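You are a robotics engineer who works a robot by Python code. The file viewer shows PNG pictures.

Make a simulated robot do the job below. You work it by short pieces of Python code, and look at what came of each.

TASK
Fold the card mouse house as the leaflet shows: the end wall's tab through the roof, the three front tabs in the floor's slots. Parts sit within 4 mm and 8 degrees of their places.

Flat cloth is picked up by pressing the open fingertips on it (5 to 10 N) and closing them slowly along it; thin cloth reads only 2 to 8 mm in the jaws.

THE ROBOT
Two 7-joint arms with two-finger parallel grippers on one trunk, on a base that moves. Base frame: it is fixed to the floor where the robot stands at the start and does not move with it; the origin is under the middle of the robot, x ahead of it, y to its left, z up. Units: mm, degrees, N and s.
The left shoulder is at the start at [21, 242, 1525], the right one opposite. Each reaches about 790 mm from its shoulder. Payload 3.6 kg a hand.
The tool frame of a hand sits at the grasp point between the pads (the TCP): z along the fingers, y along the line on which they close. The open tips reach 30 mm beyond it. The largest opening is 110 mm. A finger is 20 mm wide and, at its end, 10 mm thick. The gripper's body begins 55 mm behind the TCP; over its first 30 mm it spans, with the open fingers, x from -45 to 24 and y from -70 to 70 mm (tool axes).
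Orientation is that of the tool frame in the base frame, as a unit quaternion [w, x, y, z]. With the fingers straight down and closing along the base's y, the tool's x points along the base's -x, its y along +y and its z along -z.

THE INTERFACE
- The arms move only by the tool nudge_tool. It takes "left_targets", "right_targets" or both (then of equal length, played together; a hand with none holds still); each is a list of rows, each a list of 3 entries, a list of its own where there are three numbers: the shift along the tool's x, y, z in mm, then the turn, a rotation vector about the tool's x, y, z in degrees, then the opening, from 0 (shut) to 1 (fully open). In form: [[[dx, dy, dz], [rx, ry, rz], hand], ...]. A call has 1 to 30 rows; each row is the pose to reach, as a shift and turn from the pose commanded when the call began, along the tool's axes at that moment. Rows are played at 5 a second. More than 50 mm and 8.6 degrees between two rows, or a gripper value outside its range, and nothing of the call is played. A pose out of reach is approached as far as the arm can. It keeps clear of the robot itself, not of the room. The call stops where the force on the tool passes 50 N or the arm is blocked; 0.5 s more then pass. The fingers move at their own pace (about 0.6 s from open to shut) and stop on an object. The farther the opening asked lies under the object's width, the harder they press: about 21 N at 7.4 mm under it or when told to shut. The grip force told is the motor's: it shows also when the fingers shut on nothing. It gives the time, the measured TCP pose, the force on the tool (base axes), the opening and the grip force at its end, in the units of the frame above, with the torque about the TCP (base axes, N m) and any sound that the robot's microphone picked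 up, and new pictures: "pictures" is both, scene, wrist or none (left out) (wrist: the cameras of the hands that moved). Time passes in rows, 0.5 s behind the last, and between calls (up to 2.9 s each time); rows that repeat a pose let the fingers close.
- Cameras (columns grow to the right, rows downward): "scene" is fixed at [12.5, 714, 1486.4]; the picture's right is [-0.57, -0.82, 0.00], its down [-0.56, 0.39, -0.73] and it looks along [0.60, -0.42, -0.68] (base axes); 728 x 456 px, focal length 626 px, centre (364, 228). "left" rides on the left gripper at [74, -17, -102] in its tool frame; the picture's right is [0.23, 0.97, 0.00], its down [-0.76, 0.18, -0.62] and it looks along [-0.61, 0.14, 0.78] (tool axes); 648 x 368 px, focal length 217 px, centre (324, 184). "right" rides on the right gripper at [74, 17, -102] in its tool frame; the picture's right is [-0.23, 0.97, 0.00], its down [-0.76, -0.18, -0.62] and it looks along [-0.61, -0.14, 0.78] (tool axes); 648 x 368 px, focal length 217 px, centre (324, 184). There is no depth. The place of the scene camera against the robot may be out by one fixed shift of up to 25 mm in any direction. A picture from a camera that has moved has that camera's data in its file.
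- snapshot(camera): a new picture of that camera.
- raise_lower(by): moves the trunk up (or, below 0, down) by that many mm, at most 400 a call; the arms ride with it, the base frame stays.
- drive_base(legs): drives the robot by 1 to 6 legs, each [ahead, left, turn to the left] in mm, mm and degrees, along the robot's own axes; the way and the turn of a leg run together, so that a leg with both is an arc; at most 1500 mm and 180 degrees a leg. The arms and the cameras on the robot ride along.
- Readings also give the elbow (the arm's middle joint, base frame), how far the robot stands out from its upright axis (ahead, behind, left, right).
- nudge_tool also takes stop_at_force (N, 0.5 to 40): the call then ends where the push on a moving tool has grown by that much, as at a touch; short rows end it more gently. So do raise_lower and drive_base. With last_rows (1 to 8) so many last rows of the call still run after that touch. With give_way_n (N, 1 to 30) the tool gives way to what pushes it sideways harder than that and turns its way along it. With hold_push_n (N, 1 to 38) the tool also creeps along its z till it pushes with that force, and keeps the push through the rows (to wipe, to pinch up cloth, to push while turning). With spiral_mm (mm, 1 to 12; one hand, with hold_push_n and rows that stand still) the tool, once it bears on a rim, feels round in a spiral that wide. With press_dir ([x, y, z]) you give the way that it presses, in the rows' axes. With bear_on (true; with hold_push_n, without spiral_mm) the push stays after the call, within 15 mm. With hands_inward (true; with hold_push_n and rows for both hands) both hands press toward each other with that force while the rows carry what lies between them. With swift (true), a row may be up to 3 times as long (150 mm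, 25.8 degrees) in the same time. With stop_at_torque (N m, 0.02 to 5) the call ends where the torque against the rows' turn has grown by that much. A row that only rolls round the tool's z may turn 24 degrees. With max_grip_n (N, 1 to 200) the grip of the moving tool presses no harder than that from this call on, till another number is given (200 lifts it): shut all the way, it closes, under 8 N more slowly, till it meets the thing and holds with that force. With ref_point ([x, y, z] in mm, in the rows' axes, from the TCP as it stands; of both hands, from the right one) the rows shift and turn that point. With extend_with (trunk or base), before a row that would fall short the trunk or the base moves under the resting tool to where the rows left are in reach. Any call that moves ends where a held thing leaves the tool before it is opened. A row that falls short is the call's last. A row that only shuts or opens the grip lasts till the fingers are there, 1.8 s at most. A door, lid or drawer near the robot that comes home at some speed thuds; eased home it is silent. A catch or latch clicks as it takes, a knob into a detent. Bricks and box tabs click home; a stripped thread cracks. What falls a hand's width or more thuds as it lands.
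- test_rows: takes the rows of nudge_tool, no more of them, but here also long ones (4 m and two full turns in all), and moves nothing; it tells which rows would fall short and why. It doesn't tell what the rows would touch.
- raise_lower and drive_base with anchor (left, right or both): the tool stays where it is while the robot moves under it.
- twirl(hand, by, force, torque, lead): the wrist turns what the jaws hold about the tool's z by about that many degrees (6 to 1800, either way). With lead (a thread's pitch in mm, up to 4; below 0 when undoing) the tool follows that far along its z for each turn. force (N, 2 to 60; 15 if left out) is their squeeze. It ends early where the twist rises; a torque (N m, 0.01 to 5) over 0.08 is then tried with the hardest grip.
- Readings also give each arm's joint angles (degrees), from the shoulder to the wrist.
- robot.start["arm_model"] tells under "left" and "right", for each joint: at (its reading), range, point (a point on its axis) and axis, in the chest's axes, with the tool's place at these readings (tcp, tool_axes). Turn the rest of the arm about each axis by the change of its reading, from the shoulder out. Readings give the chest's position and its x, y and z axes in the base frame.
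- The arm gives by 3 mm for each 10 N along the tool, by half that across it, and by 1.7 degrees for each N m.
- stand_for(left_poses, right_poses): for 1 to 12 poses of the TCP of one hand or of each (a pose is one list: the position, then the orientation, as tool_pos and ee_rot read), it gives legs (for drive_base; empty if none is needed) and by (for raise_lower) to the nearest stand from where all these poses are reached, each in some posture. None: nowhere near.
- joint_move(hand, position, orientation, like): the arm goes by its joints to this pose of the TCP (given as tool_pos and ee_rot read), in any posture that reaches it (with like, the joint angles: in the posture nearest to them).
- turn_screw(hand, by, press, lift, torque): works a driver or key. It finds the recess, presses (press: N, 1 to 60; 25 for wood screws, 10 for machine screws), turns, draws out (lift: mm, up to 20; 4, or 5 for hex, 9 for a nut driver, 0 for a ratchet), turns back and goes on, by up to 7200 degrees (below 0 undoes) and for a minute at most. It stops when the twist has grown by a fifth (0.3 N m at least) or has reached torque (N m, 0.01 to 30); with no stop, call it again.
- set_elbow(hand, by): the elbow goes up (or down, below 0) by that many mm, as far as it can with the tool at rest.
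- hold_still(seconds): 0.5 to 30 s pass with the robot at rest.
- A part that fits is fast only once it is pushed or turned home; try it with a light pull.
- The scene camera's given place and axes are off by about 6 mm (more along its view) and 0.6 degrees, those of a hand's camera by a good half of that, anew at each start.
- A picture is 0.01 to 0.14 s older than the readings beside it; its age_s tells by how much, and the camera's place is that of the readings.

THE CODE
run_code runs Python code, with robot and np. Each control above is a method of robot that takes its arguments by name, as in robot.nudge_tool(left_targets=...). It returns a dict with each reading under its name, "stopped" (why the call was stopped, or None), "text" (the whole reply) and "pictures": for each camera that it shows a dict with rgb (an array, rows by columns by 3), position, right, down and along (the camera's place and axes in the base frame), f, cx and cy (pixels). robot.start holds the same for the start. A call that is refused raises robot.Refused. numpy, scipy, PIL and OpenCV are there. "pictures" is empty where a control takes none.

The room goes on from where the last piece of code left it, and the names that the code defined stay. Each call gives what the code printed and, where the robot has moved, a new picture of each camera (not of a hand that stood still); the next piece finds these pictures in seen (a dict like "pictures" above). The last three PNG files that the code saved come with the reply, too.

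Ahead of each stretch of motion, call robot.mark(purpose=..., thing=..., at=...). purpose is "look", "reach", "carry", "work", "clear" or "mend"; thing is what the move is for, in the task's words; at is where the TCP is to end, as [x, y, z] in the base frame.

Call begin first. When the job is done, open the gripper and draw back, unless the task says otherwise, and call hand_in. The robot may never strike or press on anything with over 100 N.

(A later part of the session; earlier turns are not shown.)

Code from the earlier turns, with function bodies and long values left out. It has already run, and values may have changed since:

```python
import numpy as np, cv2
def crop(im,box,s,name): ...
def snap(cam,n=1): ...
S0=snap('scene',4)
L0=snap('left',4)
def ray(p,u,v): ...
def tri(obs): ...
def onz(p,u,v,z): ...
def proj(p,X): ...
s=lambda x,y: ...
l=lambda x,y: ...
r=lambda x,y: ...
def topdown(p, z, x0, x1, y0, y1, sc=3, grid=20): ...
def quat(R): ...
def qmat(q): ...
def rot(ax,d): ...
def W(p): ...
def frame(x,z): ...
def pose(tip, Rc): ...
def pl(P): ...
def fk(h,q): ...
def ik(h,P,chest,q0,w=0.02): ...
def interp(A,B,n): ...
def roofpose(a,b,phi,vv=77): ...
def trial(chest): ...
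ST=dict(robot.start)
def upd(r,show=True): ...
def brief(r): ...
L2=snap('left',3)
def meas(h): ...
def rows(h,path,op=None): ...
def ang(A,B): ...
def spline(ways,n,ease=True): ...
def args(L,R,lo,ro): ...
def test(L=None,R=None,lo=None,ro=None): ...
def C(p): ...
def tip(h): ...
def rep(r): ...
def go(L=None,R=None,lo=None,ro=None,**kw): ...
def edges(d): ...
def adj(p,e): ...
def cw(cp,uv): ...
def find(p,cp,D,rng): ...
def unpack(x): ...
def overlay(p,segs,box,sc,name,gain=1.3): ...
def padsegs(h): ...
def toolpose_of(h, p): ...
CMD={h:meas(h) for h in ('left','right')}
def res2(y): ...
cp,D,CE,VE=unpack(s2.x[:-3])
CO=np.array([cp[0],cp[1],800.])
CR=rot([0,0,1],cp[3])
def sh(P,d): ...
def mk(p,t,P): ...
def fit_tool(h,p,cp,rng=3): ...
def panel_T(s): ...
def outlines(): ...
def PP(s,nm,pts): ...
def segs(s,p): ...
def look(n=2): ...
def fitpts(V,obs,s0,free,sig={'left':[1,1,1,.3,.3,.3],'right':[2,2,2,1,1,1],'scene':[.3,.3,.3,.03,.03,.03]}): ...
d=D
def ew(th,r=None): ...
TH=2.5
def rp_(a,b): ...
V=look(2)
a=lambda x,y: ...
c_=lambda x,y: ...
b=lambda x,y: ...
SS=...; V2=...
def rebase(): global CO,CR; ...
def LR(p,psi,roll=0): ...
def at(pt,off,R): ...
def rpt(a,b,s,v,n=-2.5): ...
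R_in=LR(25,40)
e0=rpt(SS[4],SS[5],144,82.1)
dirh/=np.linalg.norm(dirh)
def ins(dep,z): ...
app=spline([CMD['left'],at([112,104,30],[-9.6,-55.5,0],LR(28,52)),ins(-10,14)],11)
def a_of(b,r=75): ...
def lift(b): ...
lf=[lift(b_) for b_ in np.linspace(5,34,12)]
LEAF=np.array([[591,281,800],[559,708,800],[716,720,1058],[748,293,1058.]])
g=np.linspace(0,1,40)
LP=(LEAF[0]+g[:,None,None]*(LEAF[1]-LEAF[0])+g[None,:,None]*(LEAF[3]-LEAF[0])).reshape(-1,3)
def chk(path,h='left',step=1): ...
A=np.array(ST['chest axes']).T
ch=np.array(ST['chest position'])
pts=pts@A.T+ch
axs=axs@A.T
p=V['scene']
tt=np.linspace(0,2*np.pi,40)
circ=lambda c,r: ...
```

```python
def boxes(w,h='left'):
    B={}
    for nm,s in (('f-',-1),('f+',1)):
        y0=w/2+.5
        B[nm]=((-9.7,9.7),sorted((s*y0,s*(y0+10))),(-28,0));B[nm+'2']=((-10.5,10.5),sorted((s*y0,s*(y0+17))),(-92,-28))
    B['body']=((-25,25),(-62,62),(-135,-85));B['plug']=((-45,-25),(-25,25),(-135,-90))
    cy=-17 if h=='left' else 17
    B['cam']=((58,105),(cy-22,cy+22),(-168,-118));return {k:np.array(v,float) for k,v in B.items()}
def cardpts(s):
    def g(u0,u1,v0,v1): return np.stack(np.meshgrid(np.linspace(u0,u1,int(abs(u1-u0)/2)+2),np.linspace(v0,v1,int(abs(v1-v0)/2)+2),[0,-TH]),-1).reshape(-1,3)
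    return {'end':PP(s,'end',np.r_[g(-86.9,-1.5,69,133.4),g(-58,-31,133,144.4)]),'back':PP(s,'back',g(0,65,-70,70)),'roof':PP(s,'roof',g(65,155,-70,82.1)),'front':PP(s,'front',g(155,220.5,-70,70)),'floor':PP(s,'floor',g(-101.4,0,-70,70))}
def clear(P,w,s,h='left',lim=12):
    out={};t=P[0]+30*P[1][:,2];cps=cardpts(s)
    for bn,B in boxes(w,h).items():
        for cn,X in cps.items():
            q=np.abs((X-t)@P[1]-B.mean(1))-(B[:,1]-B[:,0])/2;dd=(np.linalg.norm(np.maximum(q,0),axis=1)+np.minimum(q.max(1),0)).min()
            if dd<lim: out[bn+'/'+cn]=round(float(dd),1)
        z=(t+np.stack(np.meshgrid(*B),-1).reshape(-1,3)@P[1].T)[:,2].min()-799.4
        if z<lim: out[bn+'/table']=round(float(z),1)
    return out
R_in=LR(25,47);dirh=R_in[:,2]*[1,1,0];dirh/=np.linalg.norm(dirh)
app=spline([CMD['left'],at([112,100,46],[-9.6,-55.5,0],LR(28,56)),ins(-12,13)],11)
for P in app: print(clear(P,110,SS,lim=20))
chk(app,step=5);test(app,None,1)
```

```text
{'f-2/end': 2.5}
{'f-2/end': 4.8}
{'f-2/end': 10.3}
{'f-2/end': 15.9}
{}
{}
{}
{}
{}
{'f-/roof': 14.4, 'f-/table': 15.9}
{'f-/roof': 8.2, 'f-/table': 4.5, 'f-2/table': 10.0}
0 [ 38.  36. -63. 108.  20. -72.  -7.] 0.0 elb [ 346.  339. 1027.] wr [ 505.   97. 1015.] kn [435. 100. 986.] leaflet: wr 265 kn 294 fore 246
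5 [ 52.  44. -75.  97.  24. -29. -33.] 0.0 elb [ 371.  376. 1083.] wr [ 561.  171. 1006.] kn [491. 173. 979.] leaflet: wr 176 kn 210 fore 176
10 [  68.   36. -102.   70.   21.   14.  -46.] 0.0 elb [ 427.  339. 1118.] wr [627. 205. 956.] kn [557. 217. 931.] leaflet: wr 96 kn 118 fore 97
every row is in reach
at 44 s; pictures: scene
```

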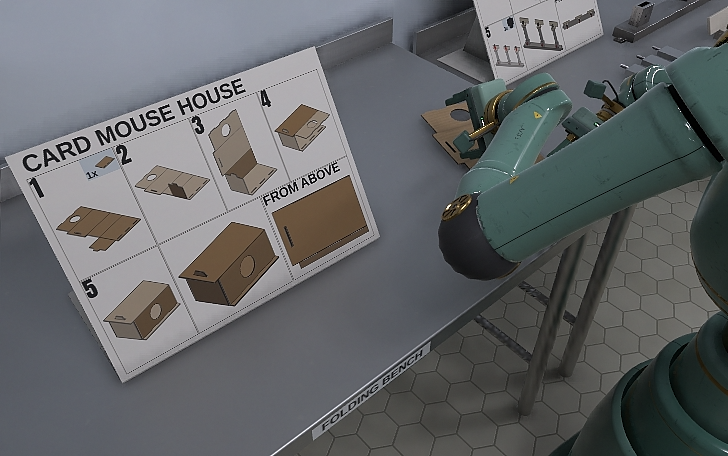

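```python
mk('mend','roof edge (to lift the back wall)',app[-1])
go(L=app,lo=[.74,.74,.78,.85,.92,1,1,1,1,1,1],max_grip_n=200)
V=look(2)
def fing(h,P=None,w=None):
    P=P or meas(h);w=ST[h+'_grip_width'] if w is None else w;t=P[0]+30*P[1][:,2];o=[]
    for s in (1,-1):
        y=s*(w/2+.5);o.append(t+np.array([[9.6,y,-28],[9.6,y,0],[-9.6,y,0],[-9.6,y,-28]])@P[1].T);o.append(t+np.array([[9.6,y,0],[9.6,y+s*10,0],[9.6,y+s*10,-28]])@P[1].T)
    return o
overlay(V['left'],segs(SS,V['left'])+fing('left'),(100,60,460,280),4.3,'a.png')
overlay(V['scene'],segs(SS,V['scene'])+fing('left'),(340,40,600,240),5,'b.png')
```

```text
>> left joints allow a turn about the tool's z of: [190.0, -260.0]
left tip [160.15  80.92  62.82] F [-0.92  0.07  0.4 ] M [-0.05  0.   -0.02] w 109.8 0.1 err [ 1.7  -0.35 -0.58] 0.2 
    q [  70.   36. -104.   70.   27.   15.  -51.] elb [ 430.  338. 1123.]
right tip [-45.19 -26.18  10.16] F [-0.12 -0.62 14.4 ] M [0.24 0.08 0.02] w 37.8 0.1 err [ 2.24 -0.69  2.  ] 1.4 
    q [ 26.  24. -53.  92.  86. -51. 140.] elb [ 311. -412.  977.]
at 47 s; pictures: scene, left, a.png, b.png
```

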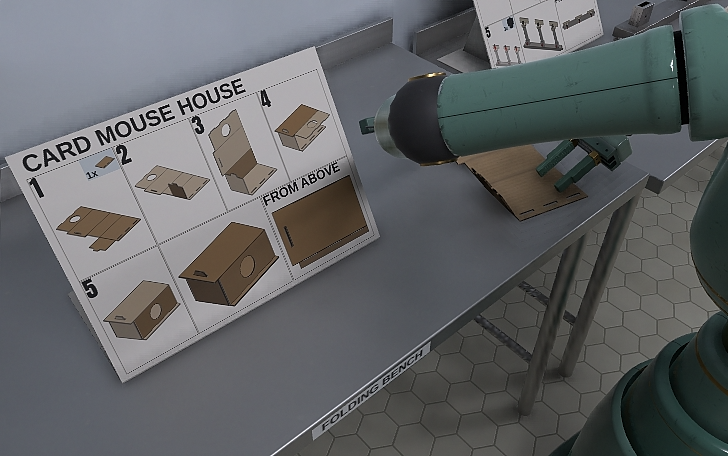

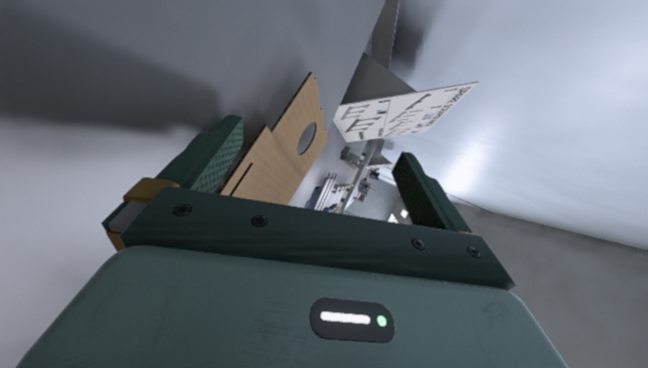

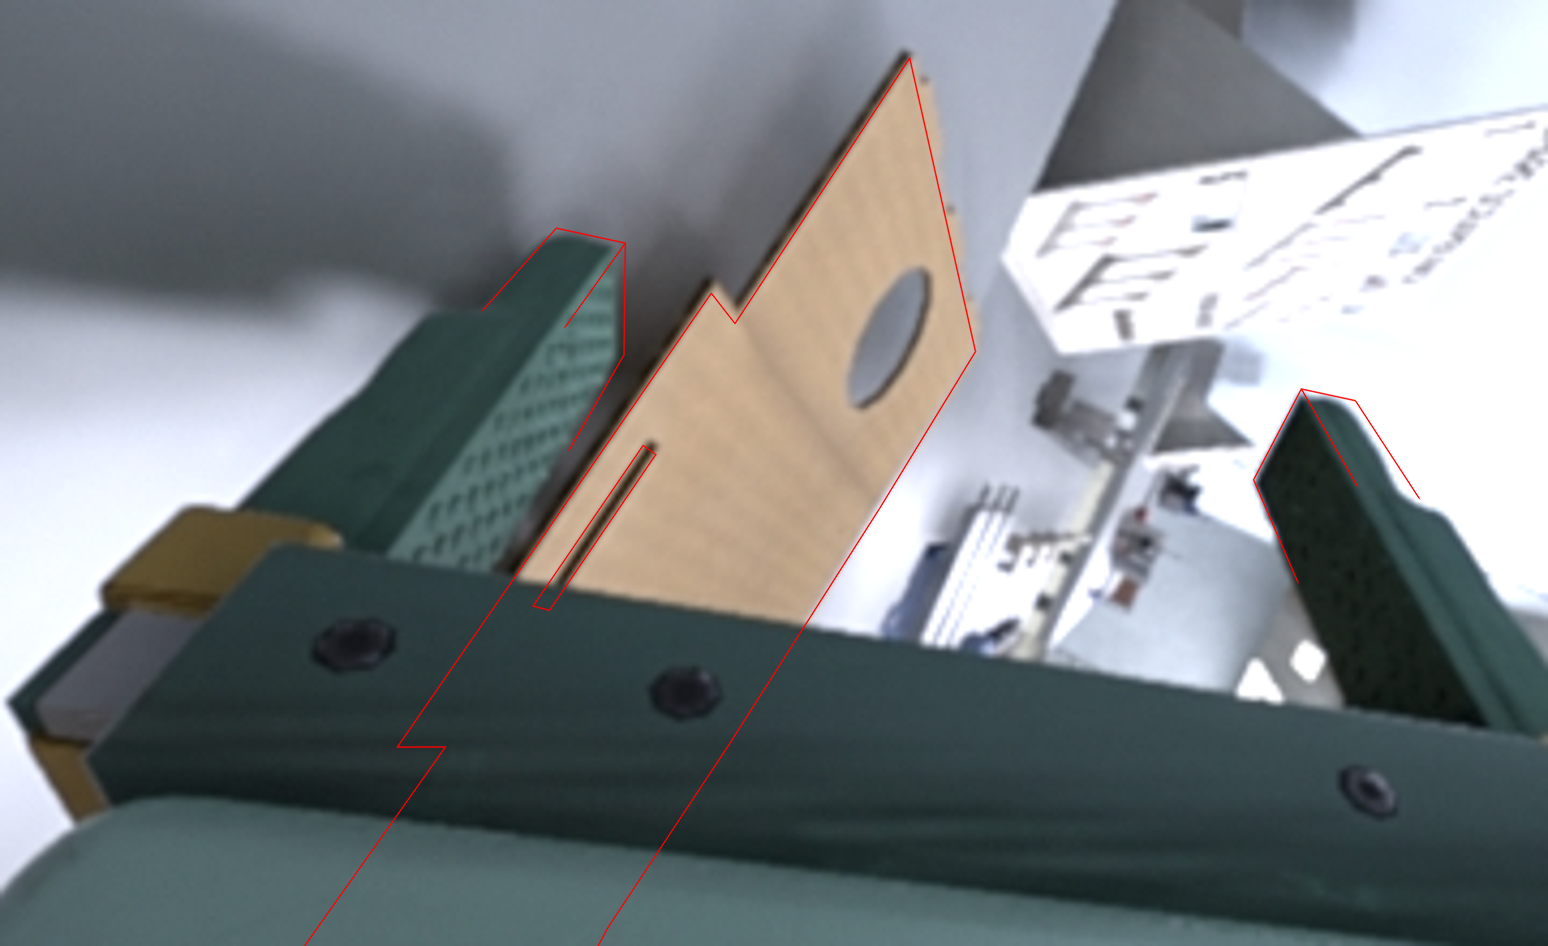

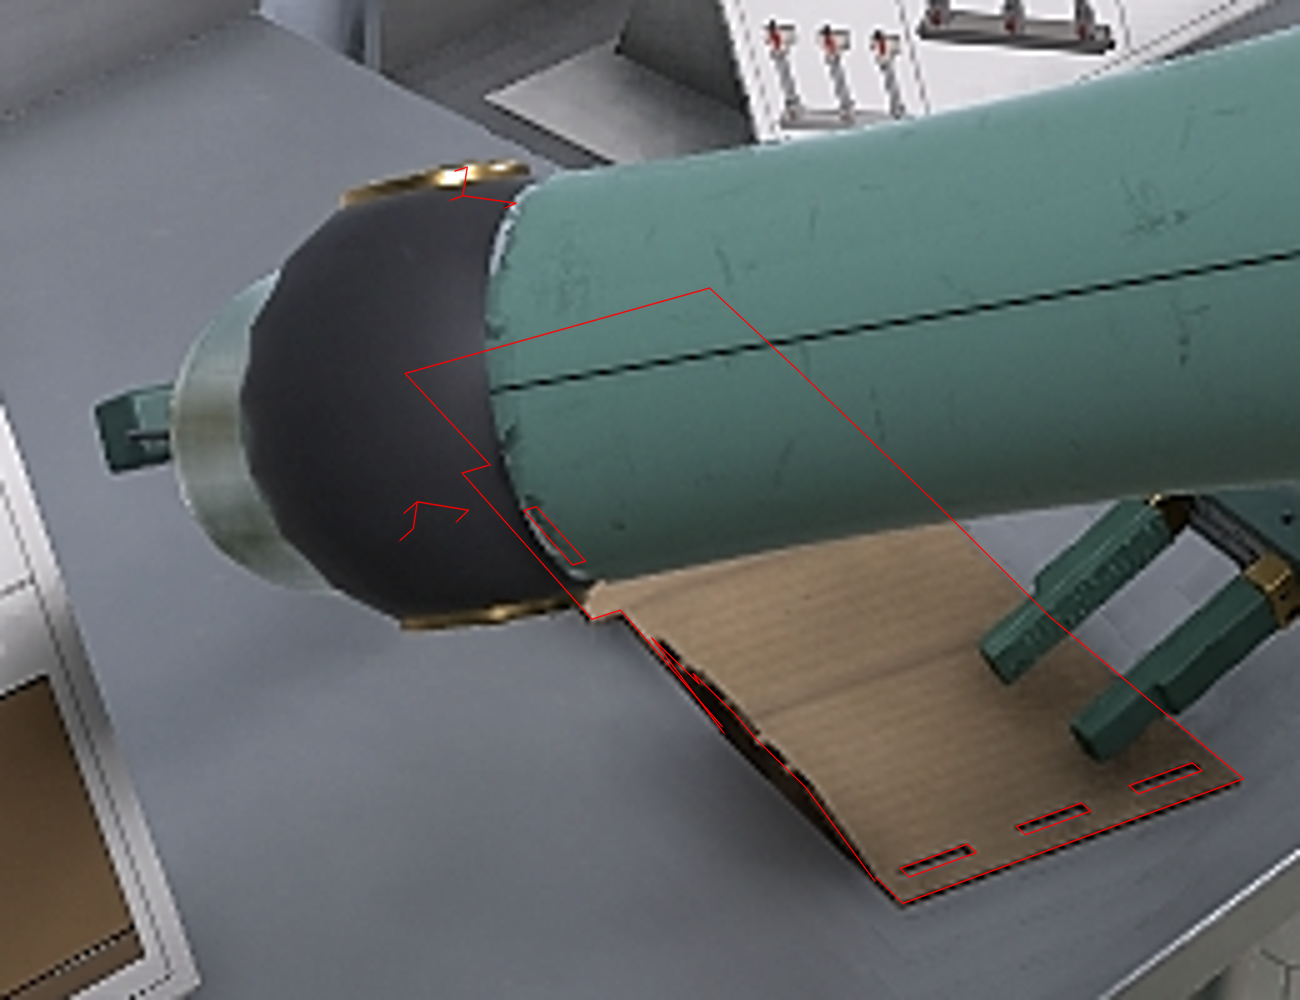

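```python
t,R=toolpose_of('left',seen['left']);print((t-CMD['left'][0])@CR)
CMD['left']=((CMD['left'][0]+t+meas('left')[0])/3,CMD['left'][1])
pa=[ins(-10,10),ins(-6,9.2),ins(-1,9.2),ins(4,9.2),ins(9,9.5),ins(14,11),ins(18,14)]
mk('work','back wall',pa[-1])
go(L=pa,stop_at_force=4)
V=look(2)
overlay(V['left'],segs(SS,V['left'])+fing('left'),(100,60,460,280),4.3,'a.png')
```

```text
[ 0.7   0.74 -1.02]
>> left joints allow a turn about the tool's z of: [190.0, -250.0]
left tip [181.2   60.7   63.28] F [-0.2   0.68  0.2 ] M [ 0.06 -0.03  0.01] w 109.8 0.3 err [ 0.76 -0.19 -1.08] 0.2 
    q [  71.   30. -105.   65.   26.   15.  -49.] elb [ 444.  309. 1119.]
right tip [-45.19 -26.18  10.16] F [ 0.1   0.01 15.6 ] M [0.26 0.08 0.05] w 37.8 0.1 err [ 2.24 -0.69  2.  ] 1.4 
    q [ 26.  24. -53.  92.  86. -51. 140.] elb [ 311. -412.  977.]
at 49 s; pictures: scene, left, a.png
```

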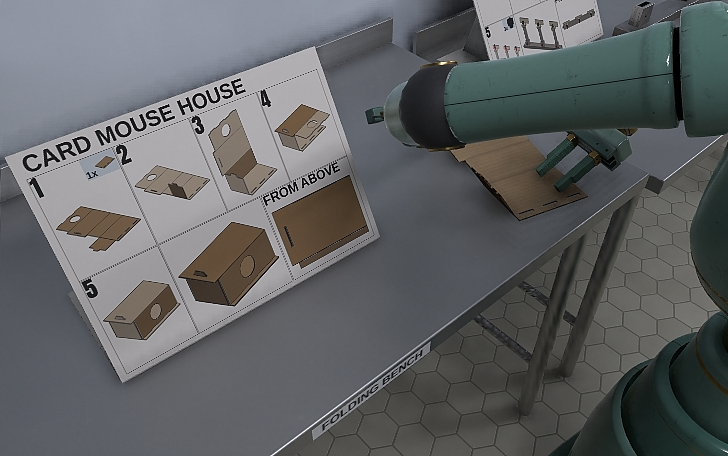

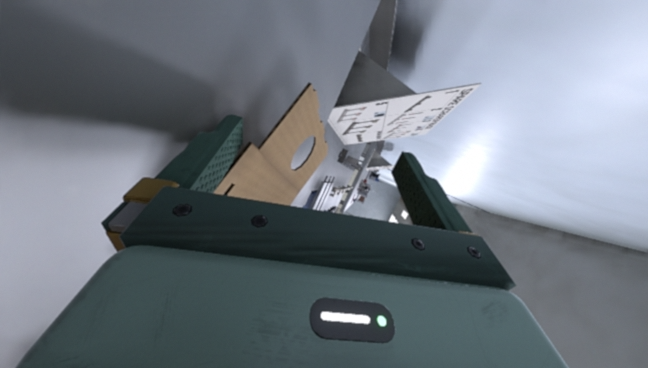

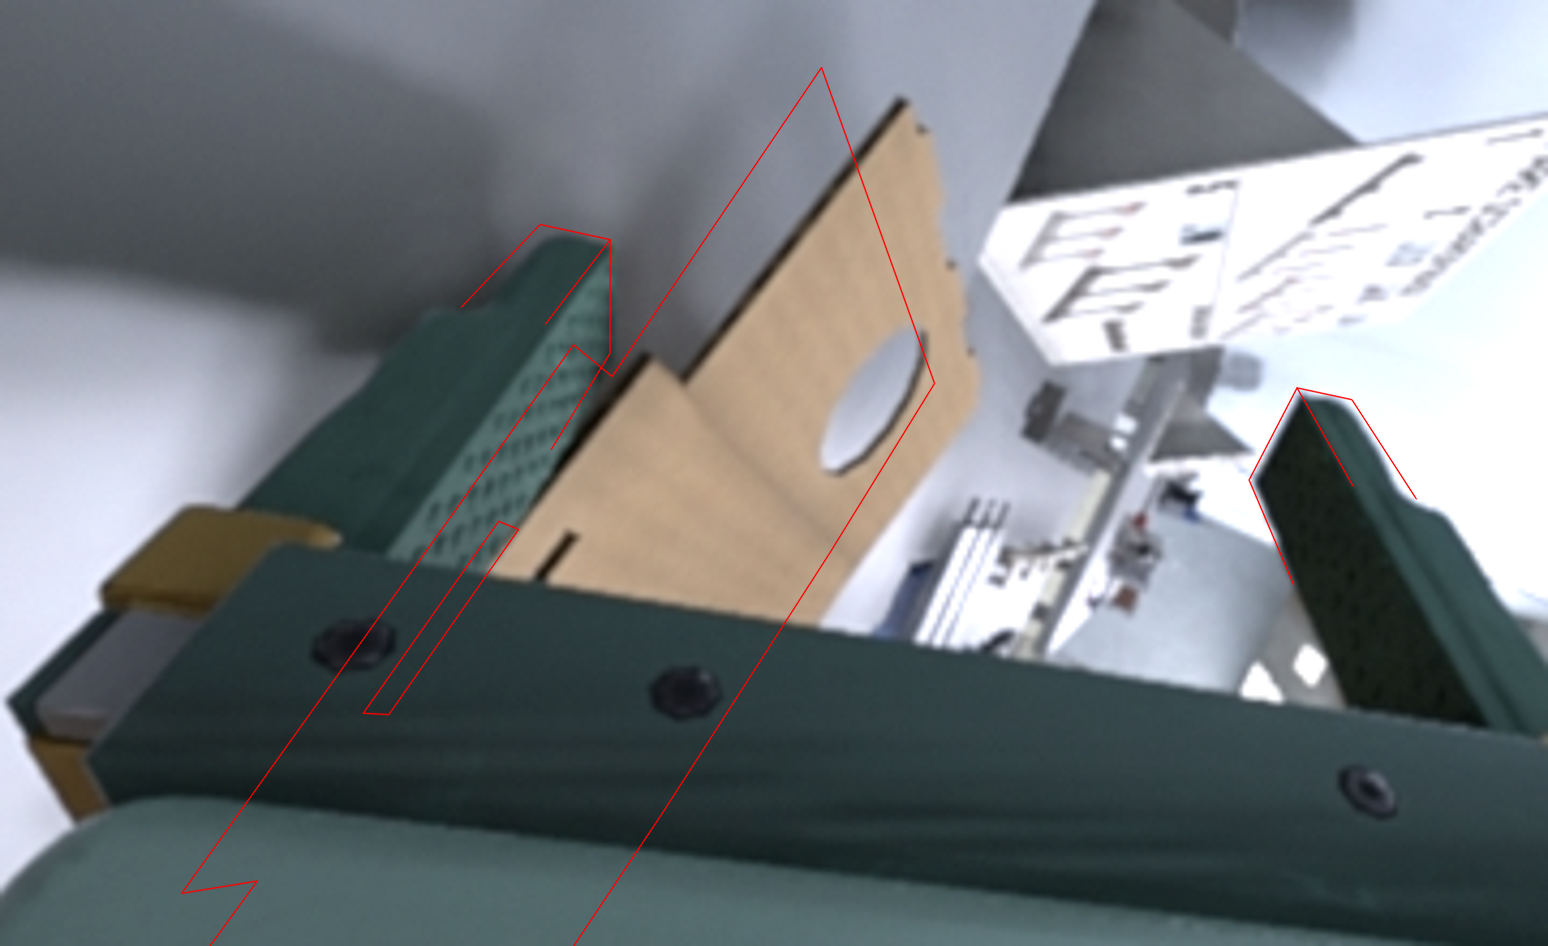

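```python
def lift(b):
    a=a_of(b);th=a+b
    return at(rpt(a,b,143,82.1),[-9.6,-55.5,-np.interp(th,[9,22,90],[21,26,23])],LR(25,np.interp(th,[10,92],[47,6])))
bs=[4.2,6,8.5,11,13.5,16,18.5,21,23.5,26,28.5,31,33,35,36]
lf=[lift(b_) for b_ in bs]
for b_,P in zip(bs,lf): print(b_,round(a_of(b_)),clear(P,110,[0,0,0,55.5,a_of(b_),b_,-1],lim=25))
chk(lf,step=3);t_=robot.test_rows(**args(lf,None,None,None))['text'];print(t_)
```

```text
4.2 8 {'f-/roof': 0.1, 'f-/front': 9.4, 'f-/table': 6.6, 'f-2/roof': 3.1, 'f-2/front': 21.9, 'f-2/table': 12.1}
6 11 {'f-/roof': 0.1, 'f-/front': 10.2, 'f-/table': 16.3, 'f-2/roof': 2.1, 'f-2/front': 20.1, 'f-2/table': 21.8}
8.5 16 {'f-/roof': 0.2, 'f-/front': 11.3, 'f-2/roof': 1.3, 'f-2/front': 18.6}
11 20 {'f-/roof': 0.2, 'f-/front': 12.3, 'f-2/roof': 1.4, 'f-2/front': 18.7}
13.5 25 {'f-/roof': 0.2, 'f-/front': 13.2, 'f-2/roof': 1.8, 'f-2/front': 18.8}
16 29 {'f-/roof': 0.2, 'f-/front': 13.9, 'f-2/roof': 2.1, 'f-2/front': 18.9}
18.5 34 {'f-/roof': 0.2, 'f-/front': 14.5, 'f-2/roof': 2.4, 'f-2/front': 18.9}
21 38 {'f-/roof': 0.2, 'f-/front': 15.0, 'f-2/roof': 2.7, 'f-2/front': 18.9, 'f+/front': 23.2}
23.5 42 {'f-/roof': 0.2, 'f-/front': 15.4, 'f-2/roof': 3.1, 'f-2/front': 18.9, 'f+/front': 19.2}
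26 46 {'f-/roof': 0.2, 'f-/front': 15.7, 'f-2/roof': 3.5, 'f-2/front': 19.0, 'f+/front': 16.3}
28.5 50 {'f-/roof': 0.2, 'f-/front': 15.9, 'f-2/roof': 3.9, 'f-2/front': 19.0, 'f+/front': 14.4}
31 54 {'f-/roof': 0.0, 'f-/front': 16.0, 'f-2/roof': 4.2, 'f-2/front': 19.2, 'f+/front': 14.1}
33 57 {'f-/roof': -0.1, 'f-/front': 16.0, 'f-2/roof': 4.5, 'f-2/front': 19.3, 'f+/front': 15.1}
35 60 {'f-/roof': -0.9, 'f-/front': 16.0, 'f-2/roof': 4.5, 'f-2/front': 19.2, 'f+/front': 18.4}
36 61 {'f-/roof': -1.3, 'f-/front': 16.0, 'f-2/roof': 4.5, 'f-2/front': 19.2, 'f+/front': 20.9}
0 [  72.   30. -107.   64.   26.   16.  -48.] 0.0 elb [ 447.  311. 1124.] wr [647. 182. 958.] kn [576. 193. 935.] leaflet: wr 110 kn 123 fore 107
3 [  82.   31. -118.   68.   20.   26.  -43.] 0.0 elb [ 460.  317. 1166.] wr [658. 194. 995.] kn [594. 221. 968.] leaflet: wr 104 kn 107 fore 104
6 [  90.   33. -125.   73.   13.   36.  -41.] 0.0 elb [ 462.  330. 1203.] wr [ 659.  208. 1030.] kn [ 602.  246. 1002.] leaflet: wr 102 kn 104 fore 106
9 [  96.   35. -130.   78.    6.   44.  -42.] 0.0 elb [ 458.  341. 1229.] wr [ 653.  218. 1055.] kn [ 602.  265. 1027.] leaflet: wr 108 kn 111 fore 115
12 [ 100.   37. -132.   83.   -0.   52.  -45.] 0.0 elb [ 453.  349. 1244.] wr [ 644.  223. 1067.] kn [ 599.  277. 1041.] leaflet: wr 115 kn 118 fore 124
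14 [ 101.   39. -133.   86.   -1.   50.  -45.] 0.0 elb [ 448.  357. 1248.] wr [ 633.  225. 1069.] kn [ 589.  279. 1043.] leaflet: wr 123 kn 128 fore 132
every row is in reach
at 49 s; pictures: scene
```

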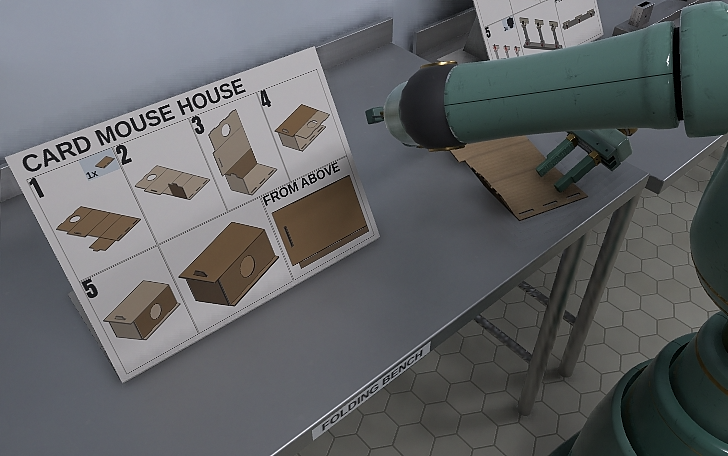

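```python
for s_ in ([0,0,0,55,61,36,0],[0,0,0,55,80,52,0],[0,0,0,90,90,70,0],[0,0,0,90,90,90,0],[0,0,0,90,90,90,90]): print(clear(meas('right'),38,s_,'right',lim=15))
mk('work','back wall',lf[-1]);go(L=lf)
V=look(2);SS[4:7]=61,36,-1
overlay(V['left'],segs(SS,V['left'])+fing('left'),(60,0,560,300),3.2,'a.png')
overlay(V['scene'],segs(SS,V['scene'])+fing('left'),(380,0,660,240),5,'b.png')
overlay(V['right'],segs(SS,V['right']),(200,0,648,368),3,'c.png')
```

```text
{'f-/floor': 0.6, 'f-/table': 2.6, 'f+/back': 14.6, 'f+/floor': 0.9, 'f+/table': 2.7, 'f+2/back': 14.3}
{'f-/floor': 0.6, 'f-/table': 2.6, 'f+/back': 14.5, 'f+/floor': 0.9, 'f+/table': 2.7, 'f+2/back': 10.1, 'body/roof': 12.7, 'cam/roof': 13.8, 'cam/front': 10.5}
{'f-/floor': 0.6, 'f-/table': 2.6, 'f+/back': 14.3, 'f+/floor': 0.9, 'f+/table': 2.7, 'f+2/back': 7.2, 'f+2/roof': 12.0, 'body/roof': 12.9}
{'f-/floor': 0.6, 'f-/table': 2.6, 'f-2/roof': 10.4, 'f-2/front': 13.5, 'f+/back': 14.3, 'f+/floor': 0.9, 'f+/table': 2.7, 'f+2/back': 7.2, 'f+2/roof': 10.0}
{'f-/front': 14.0, 'f-/floor': 0.6, 'f-/table': 2.6, 'f-2/roof': 10.4, 'f-2/front': 7.1, 'f+/back': 14.3, 'f+/floor': 0.9, 'f+/table': 2.7, 'f+2/back': 7.2, 'f+2/roof': 10.0}
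>> left joints allow a turn about the tool's z of: [160.0, -230.0]
left tip [ 36.68  38.01 174.09] F [-0.2  -0.03 -0.3 ] M [ 0.   -0.03  0.03] w 109.8 0.0 err [-0.15 -1.05 -1.53] 0.1 
    q [  98.   41. -128.   86.   -7.   50.  -40.] elb [ 445.  363. 1239.]
right tip [-45.19 -26.18  10.16] F [-0.48  0.54 15.1 ] M [0.34 0.06 0.  ] w 37.9 0.0 err [ 2.24 -0.69  2.  ] 1.4 
    q [ 26.  24. -53.  92.  86. -51. 140.] elb [ 311. -412.  977.]
at 52 s; pictures: scene, left, a.png, b.png, c.png
```

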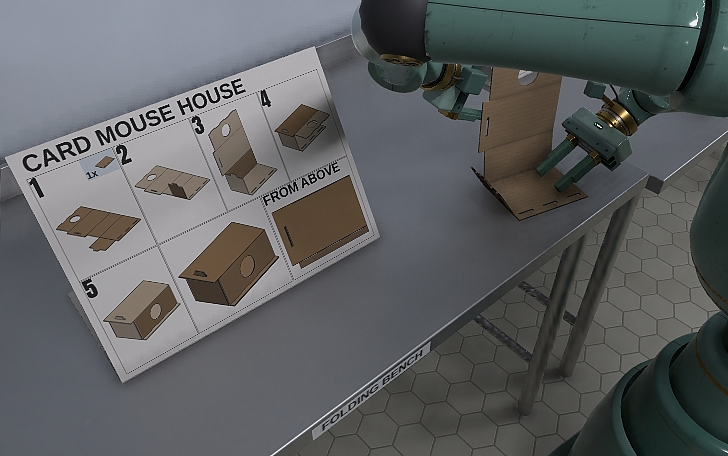

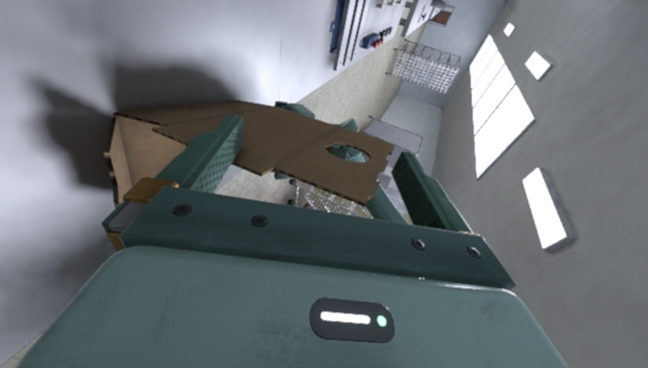

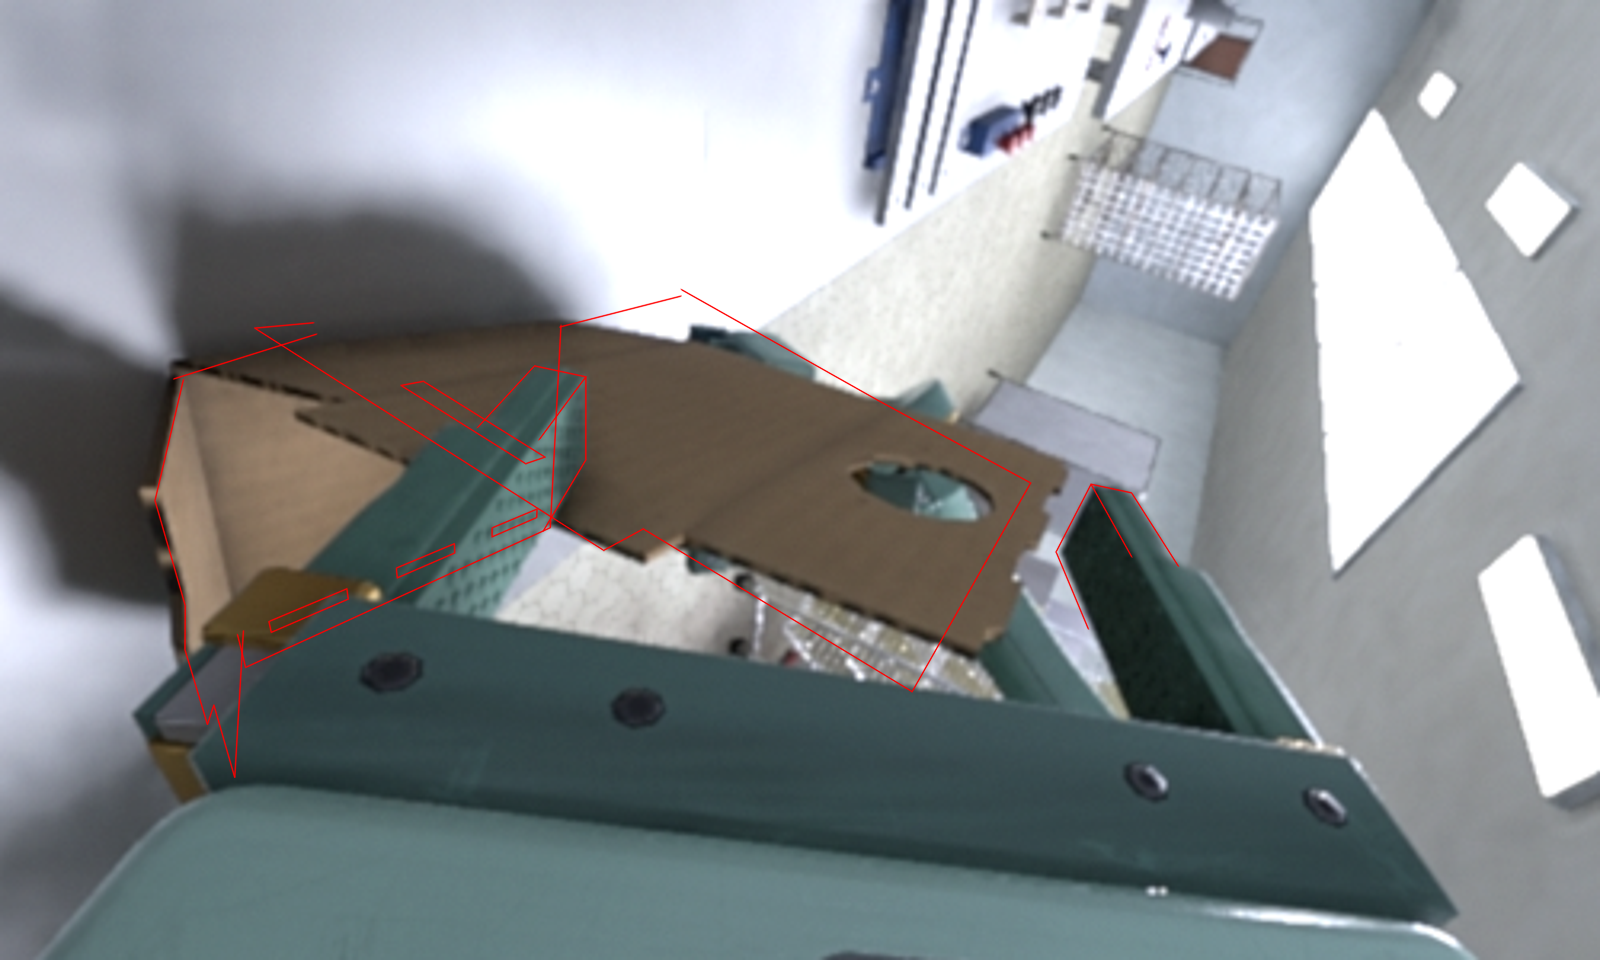

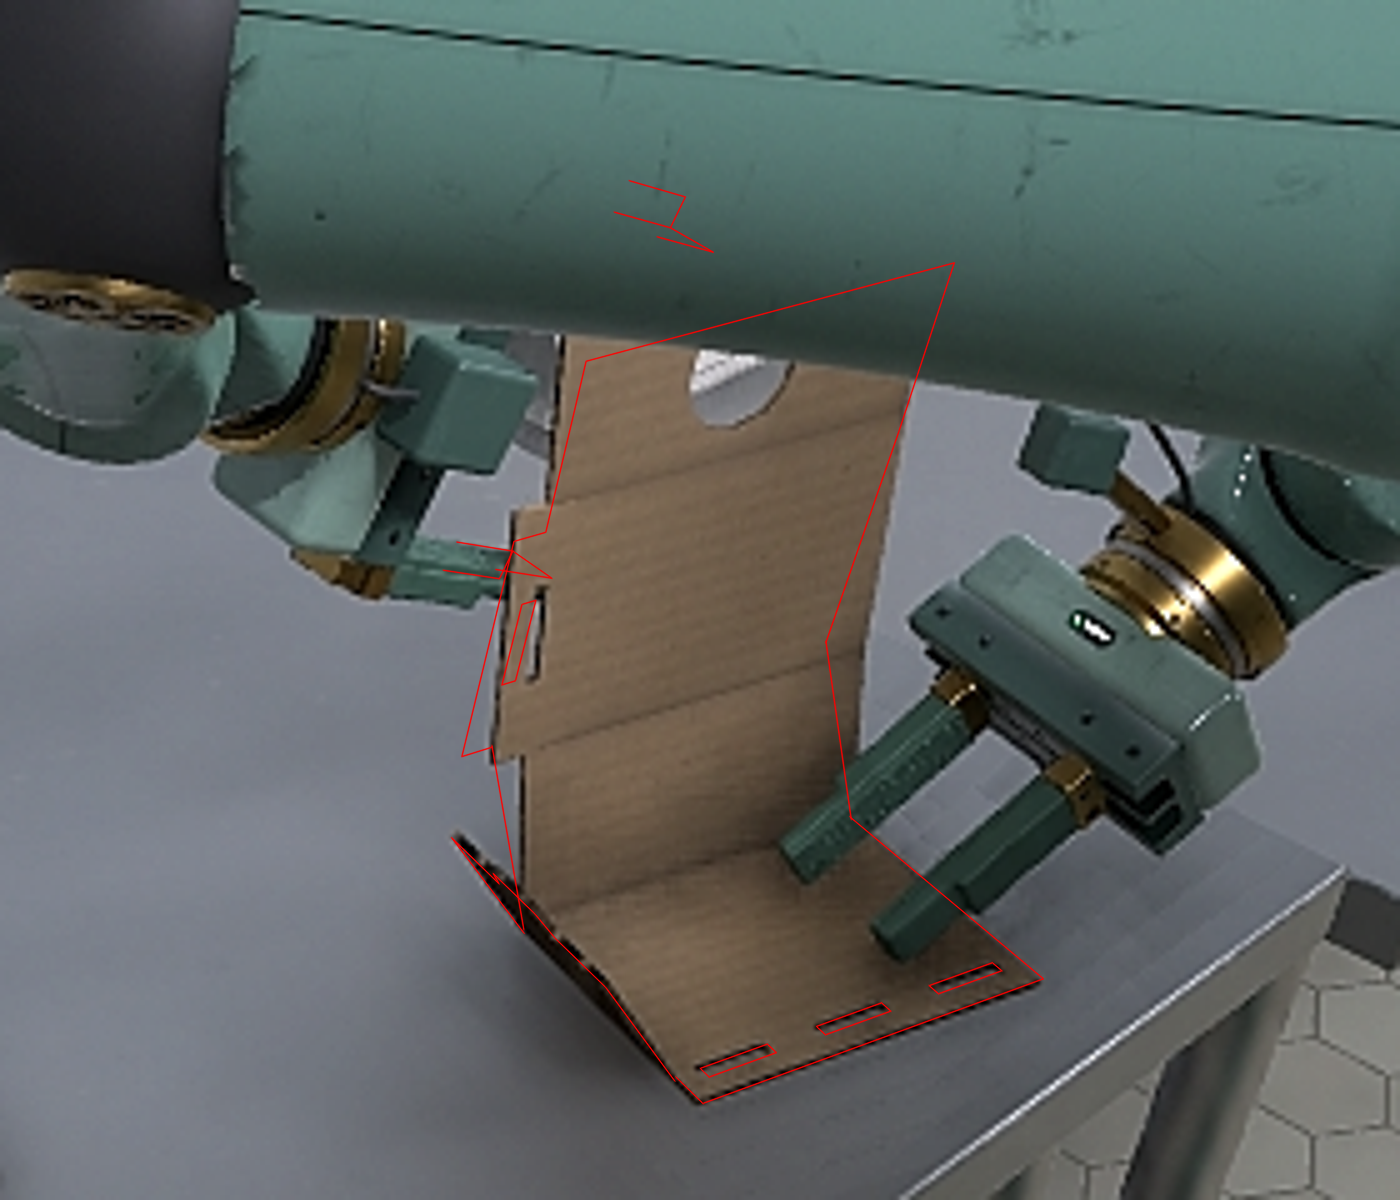

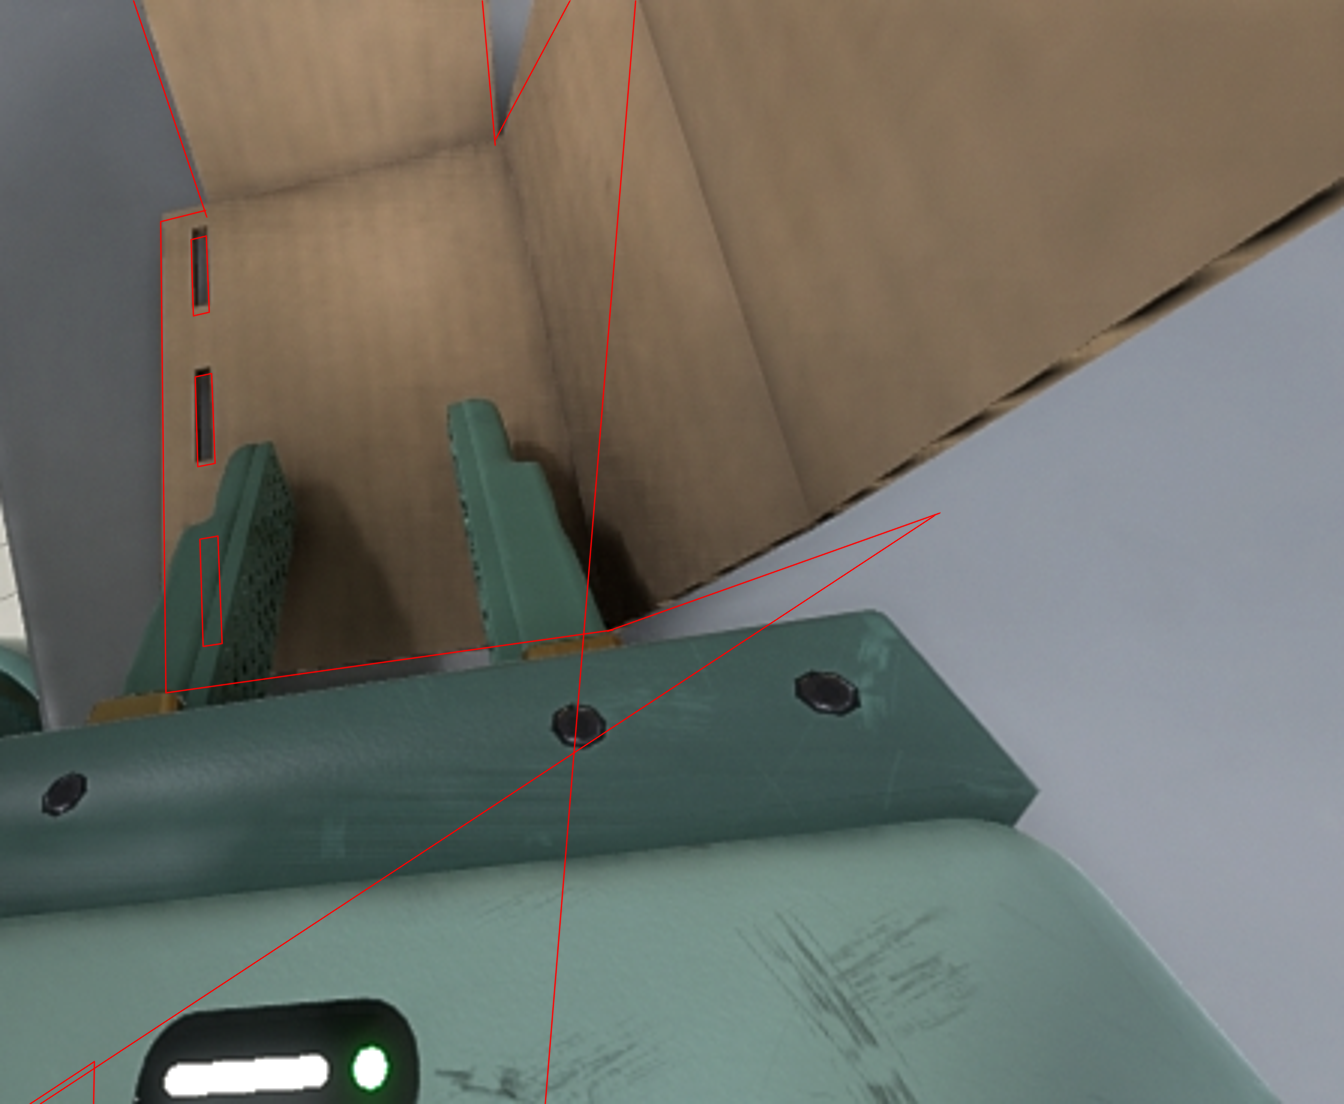

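```python
a=lambda x,y:np.array([x,y])/3.2+[60,0]
c_=lambda x,y:np.array([x,y])/5+[380,0]
b=lambda x,y:np.array([x,y])/3+[200,0]
o=-TH
SS,V2=fitpts(V,[('left','roof',(65,82.1,o),a(296,410)),('left','roof',(155,82.1,0),a(648,563)),('left','front',(218,70.1,0),a(978,657)),('left','back',(0,70.1,o),a(177,360)),('left','end',(d['e1'],d['eh']),a(156,490)),
('scene','roof',(155,70.1),c_(552,505)),('scene','roof',(155,82.1),c_(516,515)),('scene','roof',(65,82.1),c_(497,765)),('scene','roof',(65,-70.1),c_(863,654)),('scene','floor',(d['lip'],70.1),c_(703,1102)),('scene','floor',(d['lip'],-70.1),c_(1042,978)),
('right','floor',(d['lip'],70.1),b(161,215)),('right','floor',(d['fs0'],60.5),b(192,230)),('right','floor',(d['fs0'],-13.5),b(197,463)),('right','back',(65,-70.1),b(810,520))],SS,[0,1,2,3,4,5,6])
print(clear(CMD['left'],110,SS,lim=25),clear(meas('right'),38,SS,'right'))
overlay(V2['left'],segs(SS,V2['left']),(60,0,560,300),3.2,'a.png')
```

```text
state [ 0.86 -1.37 -0.46 54.47 77.79  7.45 -0.1 ] sd [0.82 0.69 0.26 0.29 0.37 0.58 0.65] maxres px 1.05 {'left': array([-1.37, -0.15,  0.79, -0.14, -0.01,  0.01]), 'right': array([ 0.87,  0.49,  0.28, -0.44, -0.1 ,  0.17]), 'scene': array([-0.04, -0.03,  0.01,  0.01, -0.  , -0.01])}
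{'f-/roof': 0.4, 'f-/front': 22.6, 'f-2/roof': 6.1, 'f-2/front': 24.6, 'f+/front': 7.1, 'f+2/front': 18.7} {'f-/floor': 0.4, 'f-/table': 2.6, 'f+/floor': 0.5, 'f+/table': 2.7, 'f+2/back': 11.0, 'body/roof': 11.2}
at 52 s; pictures: a.png
```

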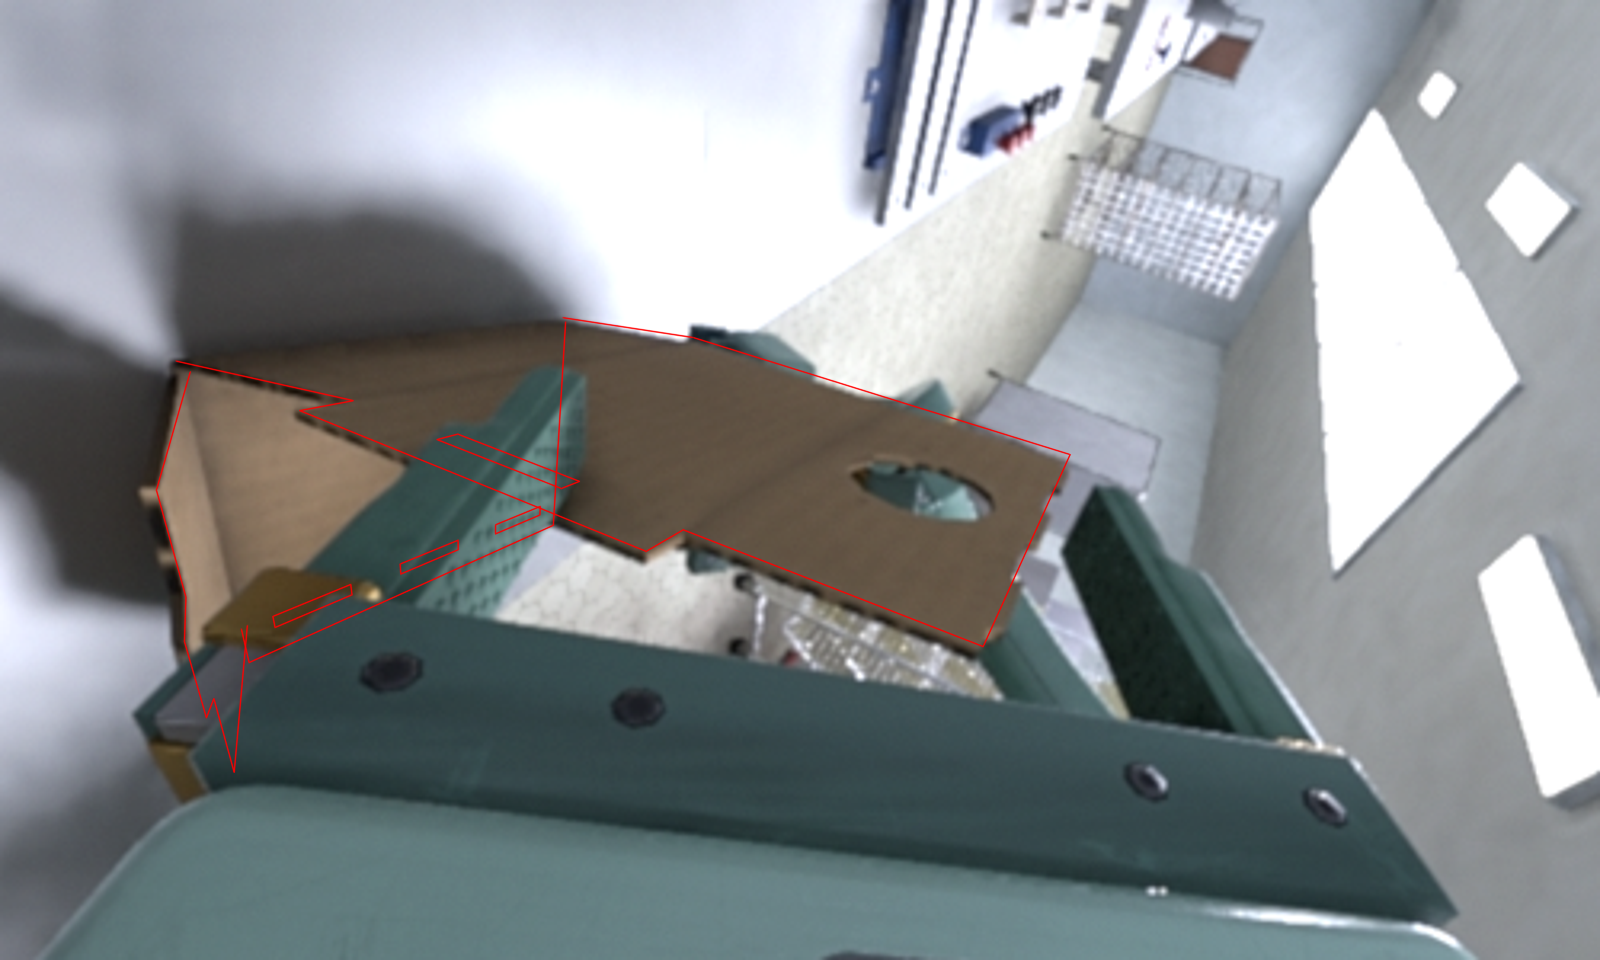

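```python
rebase();print(CO,SS)
def two(Lc,p,roll,w,psi=0): return at(Lc,[-9.6,-(w/2+.5),0],LR(p,psi,roll))
def corners(P,w):
    t=P[0]+30*P[1][:,2];return C(t+P[1]@[-9.6,-(w/2+.5),0]),C(t+P[1]@[-9.6,w/2+.5,0])
print(corners(CMD['left'],110),corners(meas('left'),110),corners(toolpose_of('left',seen['left']),110))
ways=[CMD['left'],two([20.5,65,123],25,-9,110),two([16,100,84],31,-8,110),two([7,110,44],33,-9,110)]
pa=spline(ways,13)
for P in pa: print(*corners(P,110),clear(P,110,SS))
chk(pa,step=3);test(pa)
```

```text
[585.06  -9.83 800.  ] [ 0.    0.    0.   54.47 77.79  7.45 -0.1 ]
(array([ 23.5 ,  62.93, 125.35]), array([ 28.78,  16.32, 225.95])) (array([ 23.4 ,  61.97, 123.81]), array([ 28.53,  15.23, 224.35])) (array([ 24.16,  62.42, 124.36]), array([ 29.16,  15.53, 224.83]))
[ 23.57  63.27 125.46] [ 30.61  16.69 225.96] {'f-/roof': 1.1, 'f-2/roof': 6.4, 'f+/front': 7.5}
[ 23.52  63.68 125.28] [ 32.53  17.1  225.63] {'f-/roof': 1.7, 'f-2/roof': 6.9, 'f+/front': 8.0}
[ 23.12  64.17 124.74] [ 34.45  17.53 224.83] {'f-/roof': 2.1, 'f-2/roof': 7.5, 'f+/front': 8.7}
[ 21.85  64.71 123.74] [ 35.92  17.93 223.41] {'f-/roof': 1.3, 'f-2/roof': 8.1, 'f+/front': 9.1}
[ 20.46  66.64 121.13] [ 35.92  18.52 219.95] {'f-/roof': 0.1, 'f-2/roof': 9.8, 'f+/front': 7.9}
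[ 19.46  75.64 112.43] [ 34.25  24.71 209.94] {'f-/roof': -0.2, 'f+/front': 6.9, 'f+2/front': 8.3}
[17.76 88.19 99.73] [ 31.85  34.4  195.8 ] {'f-/roof': 6.1, 'f+/front': 5.7, 'f+2/front': 5.8}
[16.25 98.4  86.85] [ 29.66  41.88 181.44] {'f+/front': 4.8, 'f+2/front': 4.8}
[ 14.69 102.99  76.2 ] [ 28.22  45.13 169.96] {'f+/front': 4.3, 'f+2/front': 4.4}
[ 12.59 106.11  66.55] [ 26.44  47.42 159.75] {'f+/roof': 7.3, 'f+/front': 3.5, 'f+2/front': 3.6}
[ 10.52 108.18  58.1 ] [ 24.65  48.81 150.82] {'f-/end': 11.9, 'f+/roof': 2.4, 'f+/front': 2.5, 'f+2/front': 2.8}
[  8.67 109.4   50.74] [ 23.02  49.46 143.06] {'f-/end': 10.4, 'f+/roof': 1.4, 'f+/front': 2.1, 'f+2/roof': 5.0, 'f+2/front': 2.0}
[  7. 110.  44.] [ 21.56  49.55 135.95] {'f-/end': 10.9, 'f+/roof': 0.6, 'f+/front': 1.8, 'f+2/roof': 0.9, 'f+2/front': 1.1}
0 [  98.   39. -128.   84.   -8.   53.  -40.] 0.0 elb [ 447.  358. 1237.] wr [ 640.  224. 1069.] kn [ 601.  281. 1040.] leaflet: wr 118 kn 116 fore 127
3 [  97.   34. -130.   75.  -11.   65.  -39.] 0.0 elb [ 461.  336. 1234.] wr [ 667.  222. 1065.] kn [ 629.  282. 1041.] leaflet: wr 101 kn 92 fore 108
6 [  96.   33. -133.   72.  -15.   68.  -40.] 0.0 elb [ 464.  331. 1229.] wr [ 671.  234. 1052.] kn [ 635.  297. 1033.] leaflet: wr 84 kn 83 fore 94
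9 [  93.   32. -134.   68.  -16.   69.  -42.] 0.0 elb [ 464.  327. 1214.] wr [ 669.  244. 1027.] kn [ 632.  308. 1012.] leaflet: wr 68 kn 74 fore 79
12 [  91.   31. -134.   66.  -16.   69.  -43.] 0.0 elb [ 465.  323. 1201.] wr [ 666.  245. 1007.] kn [627. 309. 995.] leaflet: wr 62 kn 68 fore 72
every row is in reach
at 52 s; pictures: scene
```

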